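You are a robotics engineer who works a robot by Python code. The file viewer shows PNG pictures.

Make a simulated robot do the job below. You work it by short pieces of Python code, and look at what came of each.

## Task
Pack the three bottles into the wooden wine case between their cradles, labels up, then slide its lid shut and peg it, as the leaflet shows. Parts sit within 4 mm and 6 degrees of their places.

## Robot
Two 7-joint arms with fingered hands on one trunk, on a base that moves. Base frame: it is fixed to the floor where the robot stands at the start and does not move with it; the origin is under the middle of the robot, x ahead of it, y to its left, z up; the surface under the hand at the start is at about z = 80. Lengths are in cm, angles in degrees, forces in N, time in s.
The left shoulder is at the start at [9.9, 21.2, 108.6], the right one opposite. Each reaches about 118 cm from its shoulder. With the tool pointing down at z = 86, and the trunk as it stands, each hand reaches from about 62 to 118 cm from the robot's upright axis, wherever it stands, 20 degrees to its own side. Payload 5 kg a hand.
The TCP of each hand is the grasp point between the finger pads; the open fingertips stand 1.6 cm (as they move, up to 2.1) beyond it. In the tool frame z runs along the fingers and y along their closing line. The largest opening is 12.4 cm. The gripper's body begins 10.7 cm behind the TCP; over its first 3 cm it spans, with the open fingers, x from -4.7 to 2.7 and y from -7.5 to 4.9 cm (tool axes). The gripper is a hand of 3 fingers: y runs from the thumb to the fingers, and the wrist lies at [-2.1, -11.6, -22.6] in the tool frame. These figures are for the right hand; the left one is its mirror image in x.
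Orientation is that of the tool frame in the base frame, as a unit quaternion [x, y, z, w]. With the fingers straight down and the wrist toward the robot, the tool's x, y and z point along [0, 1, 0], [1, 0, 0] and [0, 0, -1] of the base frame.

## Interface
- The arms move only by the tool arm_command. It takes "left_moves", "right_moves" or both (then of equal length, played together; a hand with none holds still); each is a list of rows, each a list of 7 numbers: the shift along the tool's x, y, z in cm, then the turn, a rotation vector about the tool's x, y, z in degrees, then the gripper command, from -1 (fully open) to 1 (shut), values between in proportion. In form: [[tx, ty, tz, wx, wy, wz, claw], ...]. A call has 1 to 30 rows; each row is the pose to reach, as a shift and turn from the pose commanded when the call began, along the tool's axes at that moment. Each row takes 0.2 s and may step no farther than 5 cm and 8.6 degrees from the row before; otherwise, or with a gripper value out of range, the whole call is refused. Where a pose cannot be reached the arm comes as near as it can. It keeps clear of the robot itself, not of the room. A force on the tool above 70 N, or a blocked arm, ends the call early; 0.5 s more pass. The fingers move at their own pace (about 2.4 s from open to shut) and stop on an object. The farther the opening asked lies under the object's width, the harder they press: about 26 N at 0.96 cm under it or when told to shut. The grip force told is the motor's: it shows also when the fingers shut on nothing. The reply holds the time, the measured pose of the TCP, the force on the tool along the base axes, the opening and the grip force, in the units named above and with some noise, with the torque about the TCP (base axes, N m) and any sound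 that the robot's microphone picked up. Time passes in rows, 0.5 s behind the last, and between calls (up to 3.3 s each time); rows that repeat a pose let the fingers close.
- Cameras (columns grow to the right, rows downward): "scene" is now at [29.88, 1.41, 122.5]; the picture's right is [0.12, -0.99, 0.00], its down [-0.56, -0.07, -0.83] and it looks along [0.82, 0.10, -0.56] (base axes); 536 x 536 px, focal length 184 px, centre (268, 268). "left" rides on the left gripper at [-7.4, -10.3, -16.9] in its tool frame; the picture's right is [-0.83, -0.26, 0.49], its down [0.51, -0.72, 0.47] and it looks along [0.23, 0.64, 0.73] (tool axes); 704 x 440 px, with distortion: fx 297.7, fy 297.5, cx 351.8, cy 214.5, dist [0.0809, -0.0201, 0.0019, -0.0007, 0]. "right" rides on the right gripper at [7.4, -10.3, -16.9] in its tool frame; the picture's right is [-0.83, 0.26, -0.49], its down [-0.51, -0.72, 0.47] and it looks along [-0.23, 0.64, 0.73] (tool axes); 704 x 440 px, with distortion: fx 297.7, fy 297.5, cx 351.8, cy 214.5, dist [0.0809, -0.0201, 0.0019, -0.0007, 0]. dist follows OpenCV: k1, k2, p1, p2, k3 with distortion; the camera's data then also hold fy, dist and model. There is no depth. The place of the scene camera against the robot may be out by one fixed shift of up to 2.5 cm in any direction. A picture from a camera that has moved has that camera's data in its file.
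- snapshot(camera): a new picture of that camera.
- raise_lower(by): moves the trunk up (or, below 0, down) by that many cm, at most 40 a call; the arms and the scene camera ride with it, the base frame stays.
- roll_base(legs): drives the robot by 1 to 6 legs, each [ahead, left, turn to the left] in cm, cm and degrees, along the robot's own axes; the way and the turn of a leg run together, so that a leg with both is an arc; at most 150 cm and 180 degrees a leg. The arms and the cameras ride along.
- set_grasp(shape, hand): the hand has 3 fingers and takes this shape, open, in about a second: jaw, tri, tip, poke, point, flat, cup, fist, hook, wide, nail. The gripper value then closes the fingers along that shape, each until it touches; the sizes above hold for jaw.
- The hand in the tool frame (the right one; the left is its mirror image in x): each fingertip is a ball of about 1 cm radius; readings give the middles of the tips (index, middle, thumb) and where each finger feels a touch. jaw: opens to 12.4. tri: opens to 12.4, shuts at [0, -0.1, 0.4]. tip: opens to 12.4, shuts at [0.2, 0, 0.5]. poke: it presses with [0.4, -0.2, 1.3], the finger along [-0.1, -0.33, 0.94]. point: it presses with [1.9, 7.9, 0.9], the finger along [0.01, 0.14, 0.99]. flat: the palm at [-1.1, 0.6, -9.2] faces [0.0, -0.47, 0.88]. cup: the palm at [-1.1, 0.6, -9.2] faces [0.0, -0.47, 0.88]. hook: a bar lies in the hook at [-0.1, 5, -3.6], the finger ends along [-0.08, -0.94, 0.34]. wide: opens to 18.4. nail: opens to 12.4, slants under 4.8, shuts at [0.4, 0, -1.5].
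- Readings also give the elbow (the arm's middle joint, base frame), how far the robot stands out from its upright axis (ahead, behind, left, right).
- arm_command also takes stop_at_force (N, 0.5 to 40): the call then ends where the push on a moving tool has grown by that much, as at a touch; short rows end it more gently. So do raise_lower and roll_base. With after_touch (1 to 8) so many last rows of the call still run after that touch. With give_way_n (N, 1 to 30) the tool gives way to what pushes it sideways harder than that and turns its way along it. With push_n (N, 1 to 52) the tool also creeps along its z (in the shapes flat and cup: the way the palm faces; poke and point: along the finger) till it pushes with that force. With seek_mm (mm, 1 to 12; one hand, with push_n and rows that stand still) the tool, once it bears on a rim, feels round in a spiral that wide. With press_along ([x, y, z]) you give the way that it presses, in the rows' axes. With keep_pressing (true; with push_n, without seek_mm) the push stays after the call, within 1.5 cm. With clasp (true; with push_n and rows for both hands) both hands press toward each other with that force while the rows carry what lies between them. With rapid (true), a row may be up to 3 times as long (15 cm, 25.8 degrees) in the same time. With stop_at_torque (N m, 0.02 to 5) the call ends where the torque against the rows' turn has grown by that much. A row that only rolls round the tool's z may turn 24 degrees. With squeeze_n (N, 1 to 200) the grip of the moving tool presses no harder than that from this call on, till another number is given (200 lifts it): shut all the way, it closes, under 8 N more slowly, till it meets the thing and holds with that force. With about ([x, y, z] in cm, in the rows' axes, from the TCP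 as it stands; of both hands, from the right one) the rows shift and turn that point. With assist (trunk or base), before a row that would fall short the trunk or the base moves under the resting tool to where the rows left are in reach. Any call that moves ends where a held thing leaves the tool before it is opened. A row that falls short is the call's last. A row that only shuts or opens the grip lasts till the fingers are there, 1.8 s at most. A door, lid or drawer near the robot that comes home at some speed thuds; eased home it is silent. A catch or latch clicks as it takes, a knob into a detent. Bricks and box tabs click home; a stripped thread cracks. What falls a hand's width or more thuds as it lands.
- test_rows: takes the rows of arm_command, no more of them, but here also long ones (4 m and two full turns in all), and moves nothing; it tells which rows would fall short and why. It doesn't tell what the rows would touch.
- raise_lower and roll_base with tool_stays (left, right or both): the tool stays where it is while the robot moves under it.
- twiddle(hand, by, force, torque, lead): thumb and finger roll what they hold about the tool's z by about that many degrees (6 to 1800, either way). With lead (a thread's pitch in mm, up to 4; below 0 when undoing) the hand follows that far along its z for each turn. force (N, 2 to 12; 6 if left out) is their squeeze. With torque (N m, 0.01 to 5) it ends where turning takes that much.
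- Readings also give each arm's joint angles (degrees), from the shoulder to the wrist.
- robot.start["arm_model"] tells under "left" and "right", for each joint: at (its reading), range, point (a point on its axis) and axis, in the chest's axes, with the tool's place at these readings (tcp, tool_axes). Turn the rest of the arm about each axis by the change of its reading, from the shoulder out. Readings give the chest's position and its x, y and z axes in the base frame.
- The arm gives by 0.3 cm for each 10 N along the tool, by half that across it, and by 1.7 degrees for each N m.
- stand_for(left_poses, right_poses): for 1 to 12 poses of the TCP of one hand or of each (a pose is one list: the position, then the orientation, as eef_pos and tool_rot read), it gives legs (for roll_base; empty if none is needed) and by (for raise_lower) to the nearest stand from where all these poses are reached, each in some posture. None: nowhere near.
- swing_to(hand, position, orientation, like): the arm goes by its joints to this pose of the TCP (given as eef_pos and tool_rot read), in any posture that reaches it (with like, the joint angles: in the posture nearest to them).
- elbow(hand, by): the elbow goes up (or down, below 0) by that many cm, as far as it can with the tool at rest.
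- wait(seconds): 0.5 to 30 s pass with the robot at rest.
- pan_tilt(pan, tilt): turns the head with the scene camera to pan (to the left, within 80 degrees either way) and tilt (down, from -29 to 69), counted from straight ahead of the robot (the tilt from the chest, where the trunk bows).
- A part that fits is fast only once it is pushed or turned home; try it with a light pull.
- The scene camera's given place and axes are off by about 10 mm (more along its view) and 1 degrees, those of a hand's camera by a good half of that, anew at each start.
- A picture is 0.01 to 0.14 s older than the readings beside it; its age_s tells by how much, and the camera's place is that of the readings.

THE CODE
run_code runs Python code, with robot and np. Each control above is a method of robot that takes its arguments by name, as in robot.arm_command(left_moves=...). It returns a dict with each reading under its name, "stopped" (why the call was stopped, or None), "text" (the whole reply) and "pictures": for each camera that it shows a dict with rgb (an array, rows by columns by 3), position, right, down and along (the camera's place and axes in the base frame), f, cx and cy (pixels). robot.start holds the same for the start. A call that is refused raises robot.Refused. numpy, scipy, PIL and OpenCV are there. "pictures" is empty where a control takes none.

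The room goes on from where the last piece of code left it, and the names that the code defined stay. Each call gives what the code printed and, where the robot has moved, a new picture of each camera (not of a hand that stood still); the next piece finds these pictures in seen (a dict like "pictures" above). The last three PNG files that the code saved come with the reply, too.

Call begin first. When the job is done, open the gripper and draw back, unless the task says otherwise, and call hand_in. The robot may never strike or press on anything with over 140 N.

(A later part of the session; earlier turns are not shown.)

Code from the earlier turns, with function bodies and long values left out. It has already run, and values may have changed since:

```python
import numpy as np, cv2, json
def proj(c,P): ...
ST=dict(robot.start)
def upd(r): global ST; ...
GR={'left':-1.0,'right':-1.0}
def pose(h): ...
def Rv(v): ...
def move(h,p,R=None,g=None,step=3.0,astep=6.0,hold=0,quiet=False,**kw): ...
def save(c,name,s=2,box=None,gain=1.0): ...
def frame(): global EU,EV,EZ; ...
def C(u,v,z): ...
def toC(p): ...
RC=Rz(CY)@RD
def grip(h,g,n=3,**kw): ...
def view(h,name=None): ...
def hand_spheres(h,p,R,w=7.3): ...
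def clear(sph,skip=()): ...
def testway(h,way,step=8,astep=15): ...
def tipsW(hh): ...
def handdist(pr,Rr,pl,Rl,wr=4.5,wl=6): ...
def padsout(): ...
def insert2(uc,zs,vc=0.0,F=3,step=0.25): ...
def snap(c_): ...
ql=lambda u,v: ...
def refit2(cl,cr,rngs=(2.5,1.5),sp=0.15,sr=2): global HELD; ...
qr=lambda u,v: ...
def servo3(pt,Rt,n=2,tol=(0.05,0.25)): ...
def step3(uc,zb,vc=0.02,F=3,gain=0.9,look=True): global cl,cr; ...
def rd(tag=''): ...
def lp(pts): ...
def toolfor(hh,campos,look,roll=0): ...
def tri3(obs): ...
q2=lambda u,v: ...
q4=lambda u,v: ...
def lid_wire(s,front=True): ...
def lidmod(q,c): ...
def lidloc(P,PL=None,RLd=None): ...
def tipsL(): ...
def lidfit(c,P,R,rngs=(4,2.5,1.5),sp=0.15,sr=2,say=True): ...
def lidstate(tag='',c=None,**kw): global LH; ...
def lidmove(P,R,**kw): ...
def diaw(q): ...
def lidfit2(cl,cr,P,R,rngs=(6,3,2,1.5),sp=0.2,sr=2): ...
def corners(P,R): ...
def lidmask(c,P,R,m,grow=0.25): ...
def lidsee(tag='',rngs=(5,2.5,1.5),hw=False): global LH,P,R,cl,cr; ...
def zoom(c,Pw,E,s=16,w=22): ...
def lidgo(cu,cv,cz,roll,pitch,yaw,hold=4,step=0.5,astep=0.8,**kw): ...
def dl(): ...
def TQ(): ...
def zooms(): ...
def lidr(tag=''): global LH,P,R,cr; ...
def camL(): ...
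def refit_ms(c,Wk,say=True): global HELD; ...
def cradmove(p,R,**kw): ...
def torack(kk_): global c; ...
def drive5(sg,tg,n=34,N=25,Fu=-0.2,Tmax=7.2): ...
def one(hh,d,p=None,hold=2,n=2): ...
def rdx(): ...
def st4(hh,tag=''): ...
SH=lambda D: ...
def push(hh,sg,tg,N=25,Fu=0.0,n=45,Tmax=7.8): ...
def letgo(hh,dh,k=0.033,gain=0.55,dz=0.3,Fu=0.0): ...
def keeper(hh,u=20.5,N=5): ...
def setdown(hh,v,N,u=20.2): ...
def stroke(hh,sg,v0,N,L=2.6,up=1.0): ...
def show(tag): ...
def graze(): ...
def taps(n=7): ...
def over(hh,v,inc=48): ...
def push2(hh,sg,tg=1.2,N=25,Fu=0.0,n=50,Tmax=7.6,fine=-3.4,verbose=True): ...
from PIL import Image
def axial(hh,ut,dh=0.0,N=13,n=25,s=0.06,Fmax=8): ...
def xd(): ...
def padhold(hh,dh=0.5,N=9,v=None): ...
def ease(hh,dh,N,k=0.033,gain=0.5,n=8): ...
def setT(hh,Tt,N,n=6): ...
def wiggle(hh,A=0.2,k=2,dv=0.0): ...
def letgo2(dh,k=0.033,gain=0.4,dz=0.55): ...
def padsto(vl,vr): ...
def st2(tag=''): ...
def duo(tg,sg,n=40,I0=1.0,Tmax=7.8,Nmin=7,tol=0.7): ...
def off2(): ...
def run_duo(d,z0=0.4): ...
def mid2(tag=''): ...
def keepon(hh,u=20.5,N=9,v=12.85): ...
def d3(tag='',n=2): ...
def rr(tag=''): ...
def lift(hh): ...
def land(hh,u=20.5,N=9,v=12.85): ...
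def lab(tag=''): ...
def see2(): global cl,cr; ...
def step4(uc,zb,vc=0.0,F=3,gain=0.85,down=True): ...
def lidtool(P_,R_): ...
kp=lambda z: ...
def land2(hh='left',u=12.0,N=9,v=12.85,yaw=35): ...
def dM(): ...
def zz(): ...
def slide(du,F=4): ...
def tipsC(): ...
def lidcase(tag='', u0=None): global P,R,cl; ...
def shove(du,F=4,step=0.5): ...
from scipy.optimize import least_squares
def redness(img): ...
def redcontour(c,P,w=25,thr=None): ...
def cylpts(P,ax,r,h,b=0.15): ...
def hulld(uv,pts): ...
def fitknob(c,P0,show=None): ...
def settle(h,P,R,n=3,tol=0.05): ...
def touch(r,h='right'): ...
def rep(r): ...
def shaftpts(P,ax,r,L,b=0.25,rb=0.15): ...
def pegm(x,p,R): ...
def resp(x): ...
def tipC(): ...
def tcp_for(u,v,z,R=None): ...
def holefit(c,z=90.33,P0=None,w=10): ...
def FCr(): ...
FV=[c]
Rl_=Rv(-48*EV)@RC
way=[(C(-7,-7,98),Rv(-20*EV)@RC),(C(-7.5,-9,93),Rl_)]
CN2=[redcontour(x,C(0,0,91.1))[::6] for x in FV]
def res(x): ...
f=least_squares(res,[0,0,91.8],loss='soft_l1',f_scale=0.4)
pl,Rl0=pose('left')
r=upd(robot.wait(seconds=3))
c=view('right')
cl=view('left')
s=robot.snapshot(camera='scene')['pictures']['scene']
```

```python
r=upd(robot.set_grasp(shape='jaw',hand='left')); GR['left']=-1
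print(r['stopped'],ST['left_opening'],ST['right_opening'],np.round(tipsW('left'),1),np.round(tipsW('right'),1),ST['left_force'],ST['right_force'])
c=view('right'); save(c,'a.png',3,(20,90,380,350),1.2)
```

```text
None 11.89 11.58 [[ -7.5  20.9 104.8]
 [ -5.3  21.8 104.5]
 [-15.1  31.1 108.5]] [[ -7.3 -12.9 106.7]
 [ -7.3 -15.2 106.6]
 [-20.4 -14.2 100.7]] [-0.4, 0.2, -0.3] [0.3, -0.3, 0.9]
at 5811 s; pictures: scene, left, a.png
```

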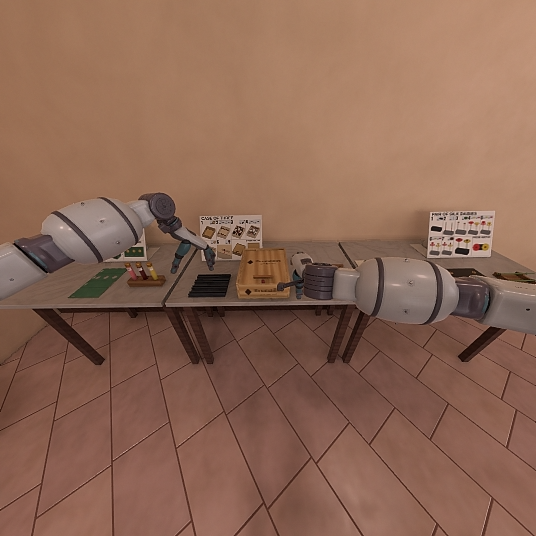

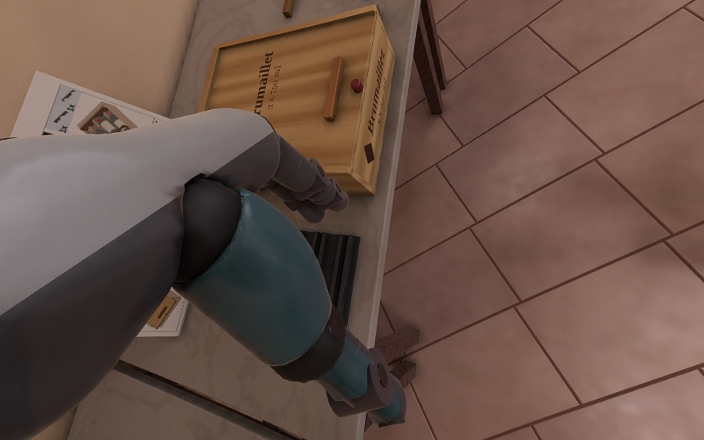

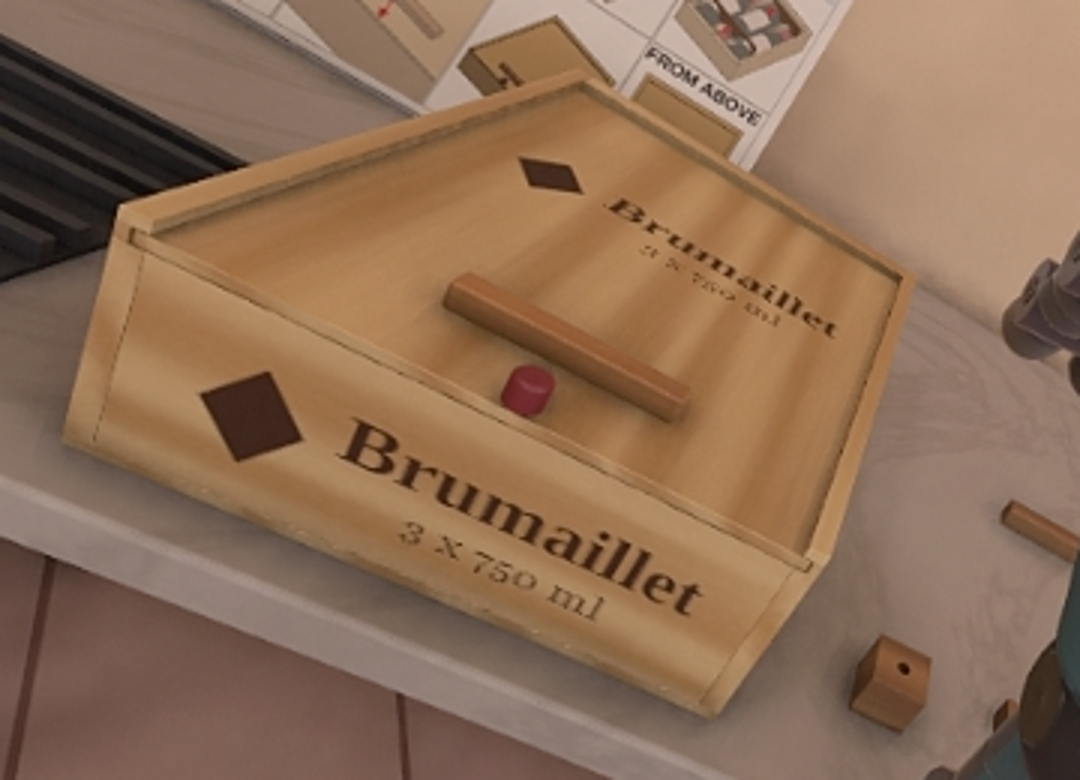

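Request:
hand_in()

```text
Handed in.
```

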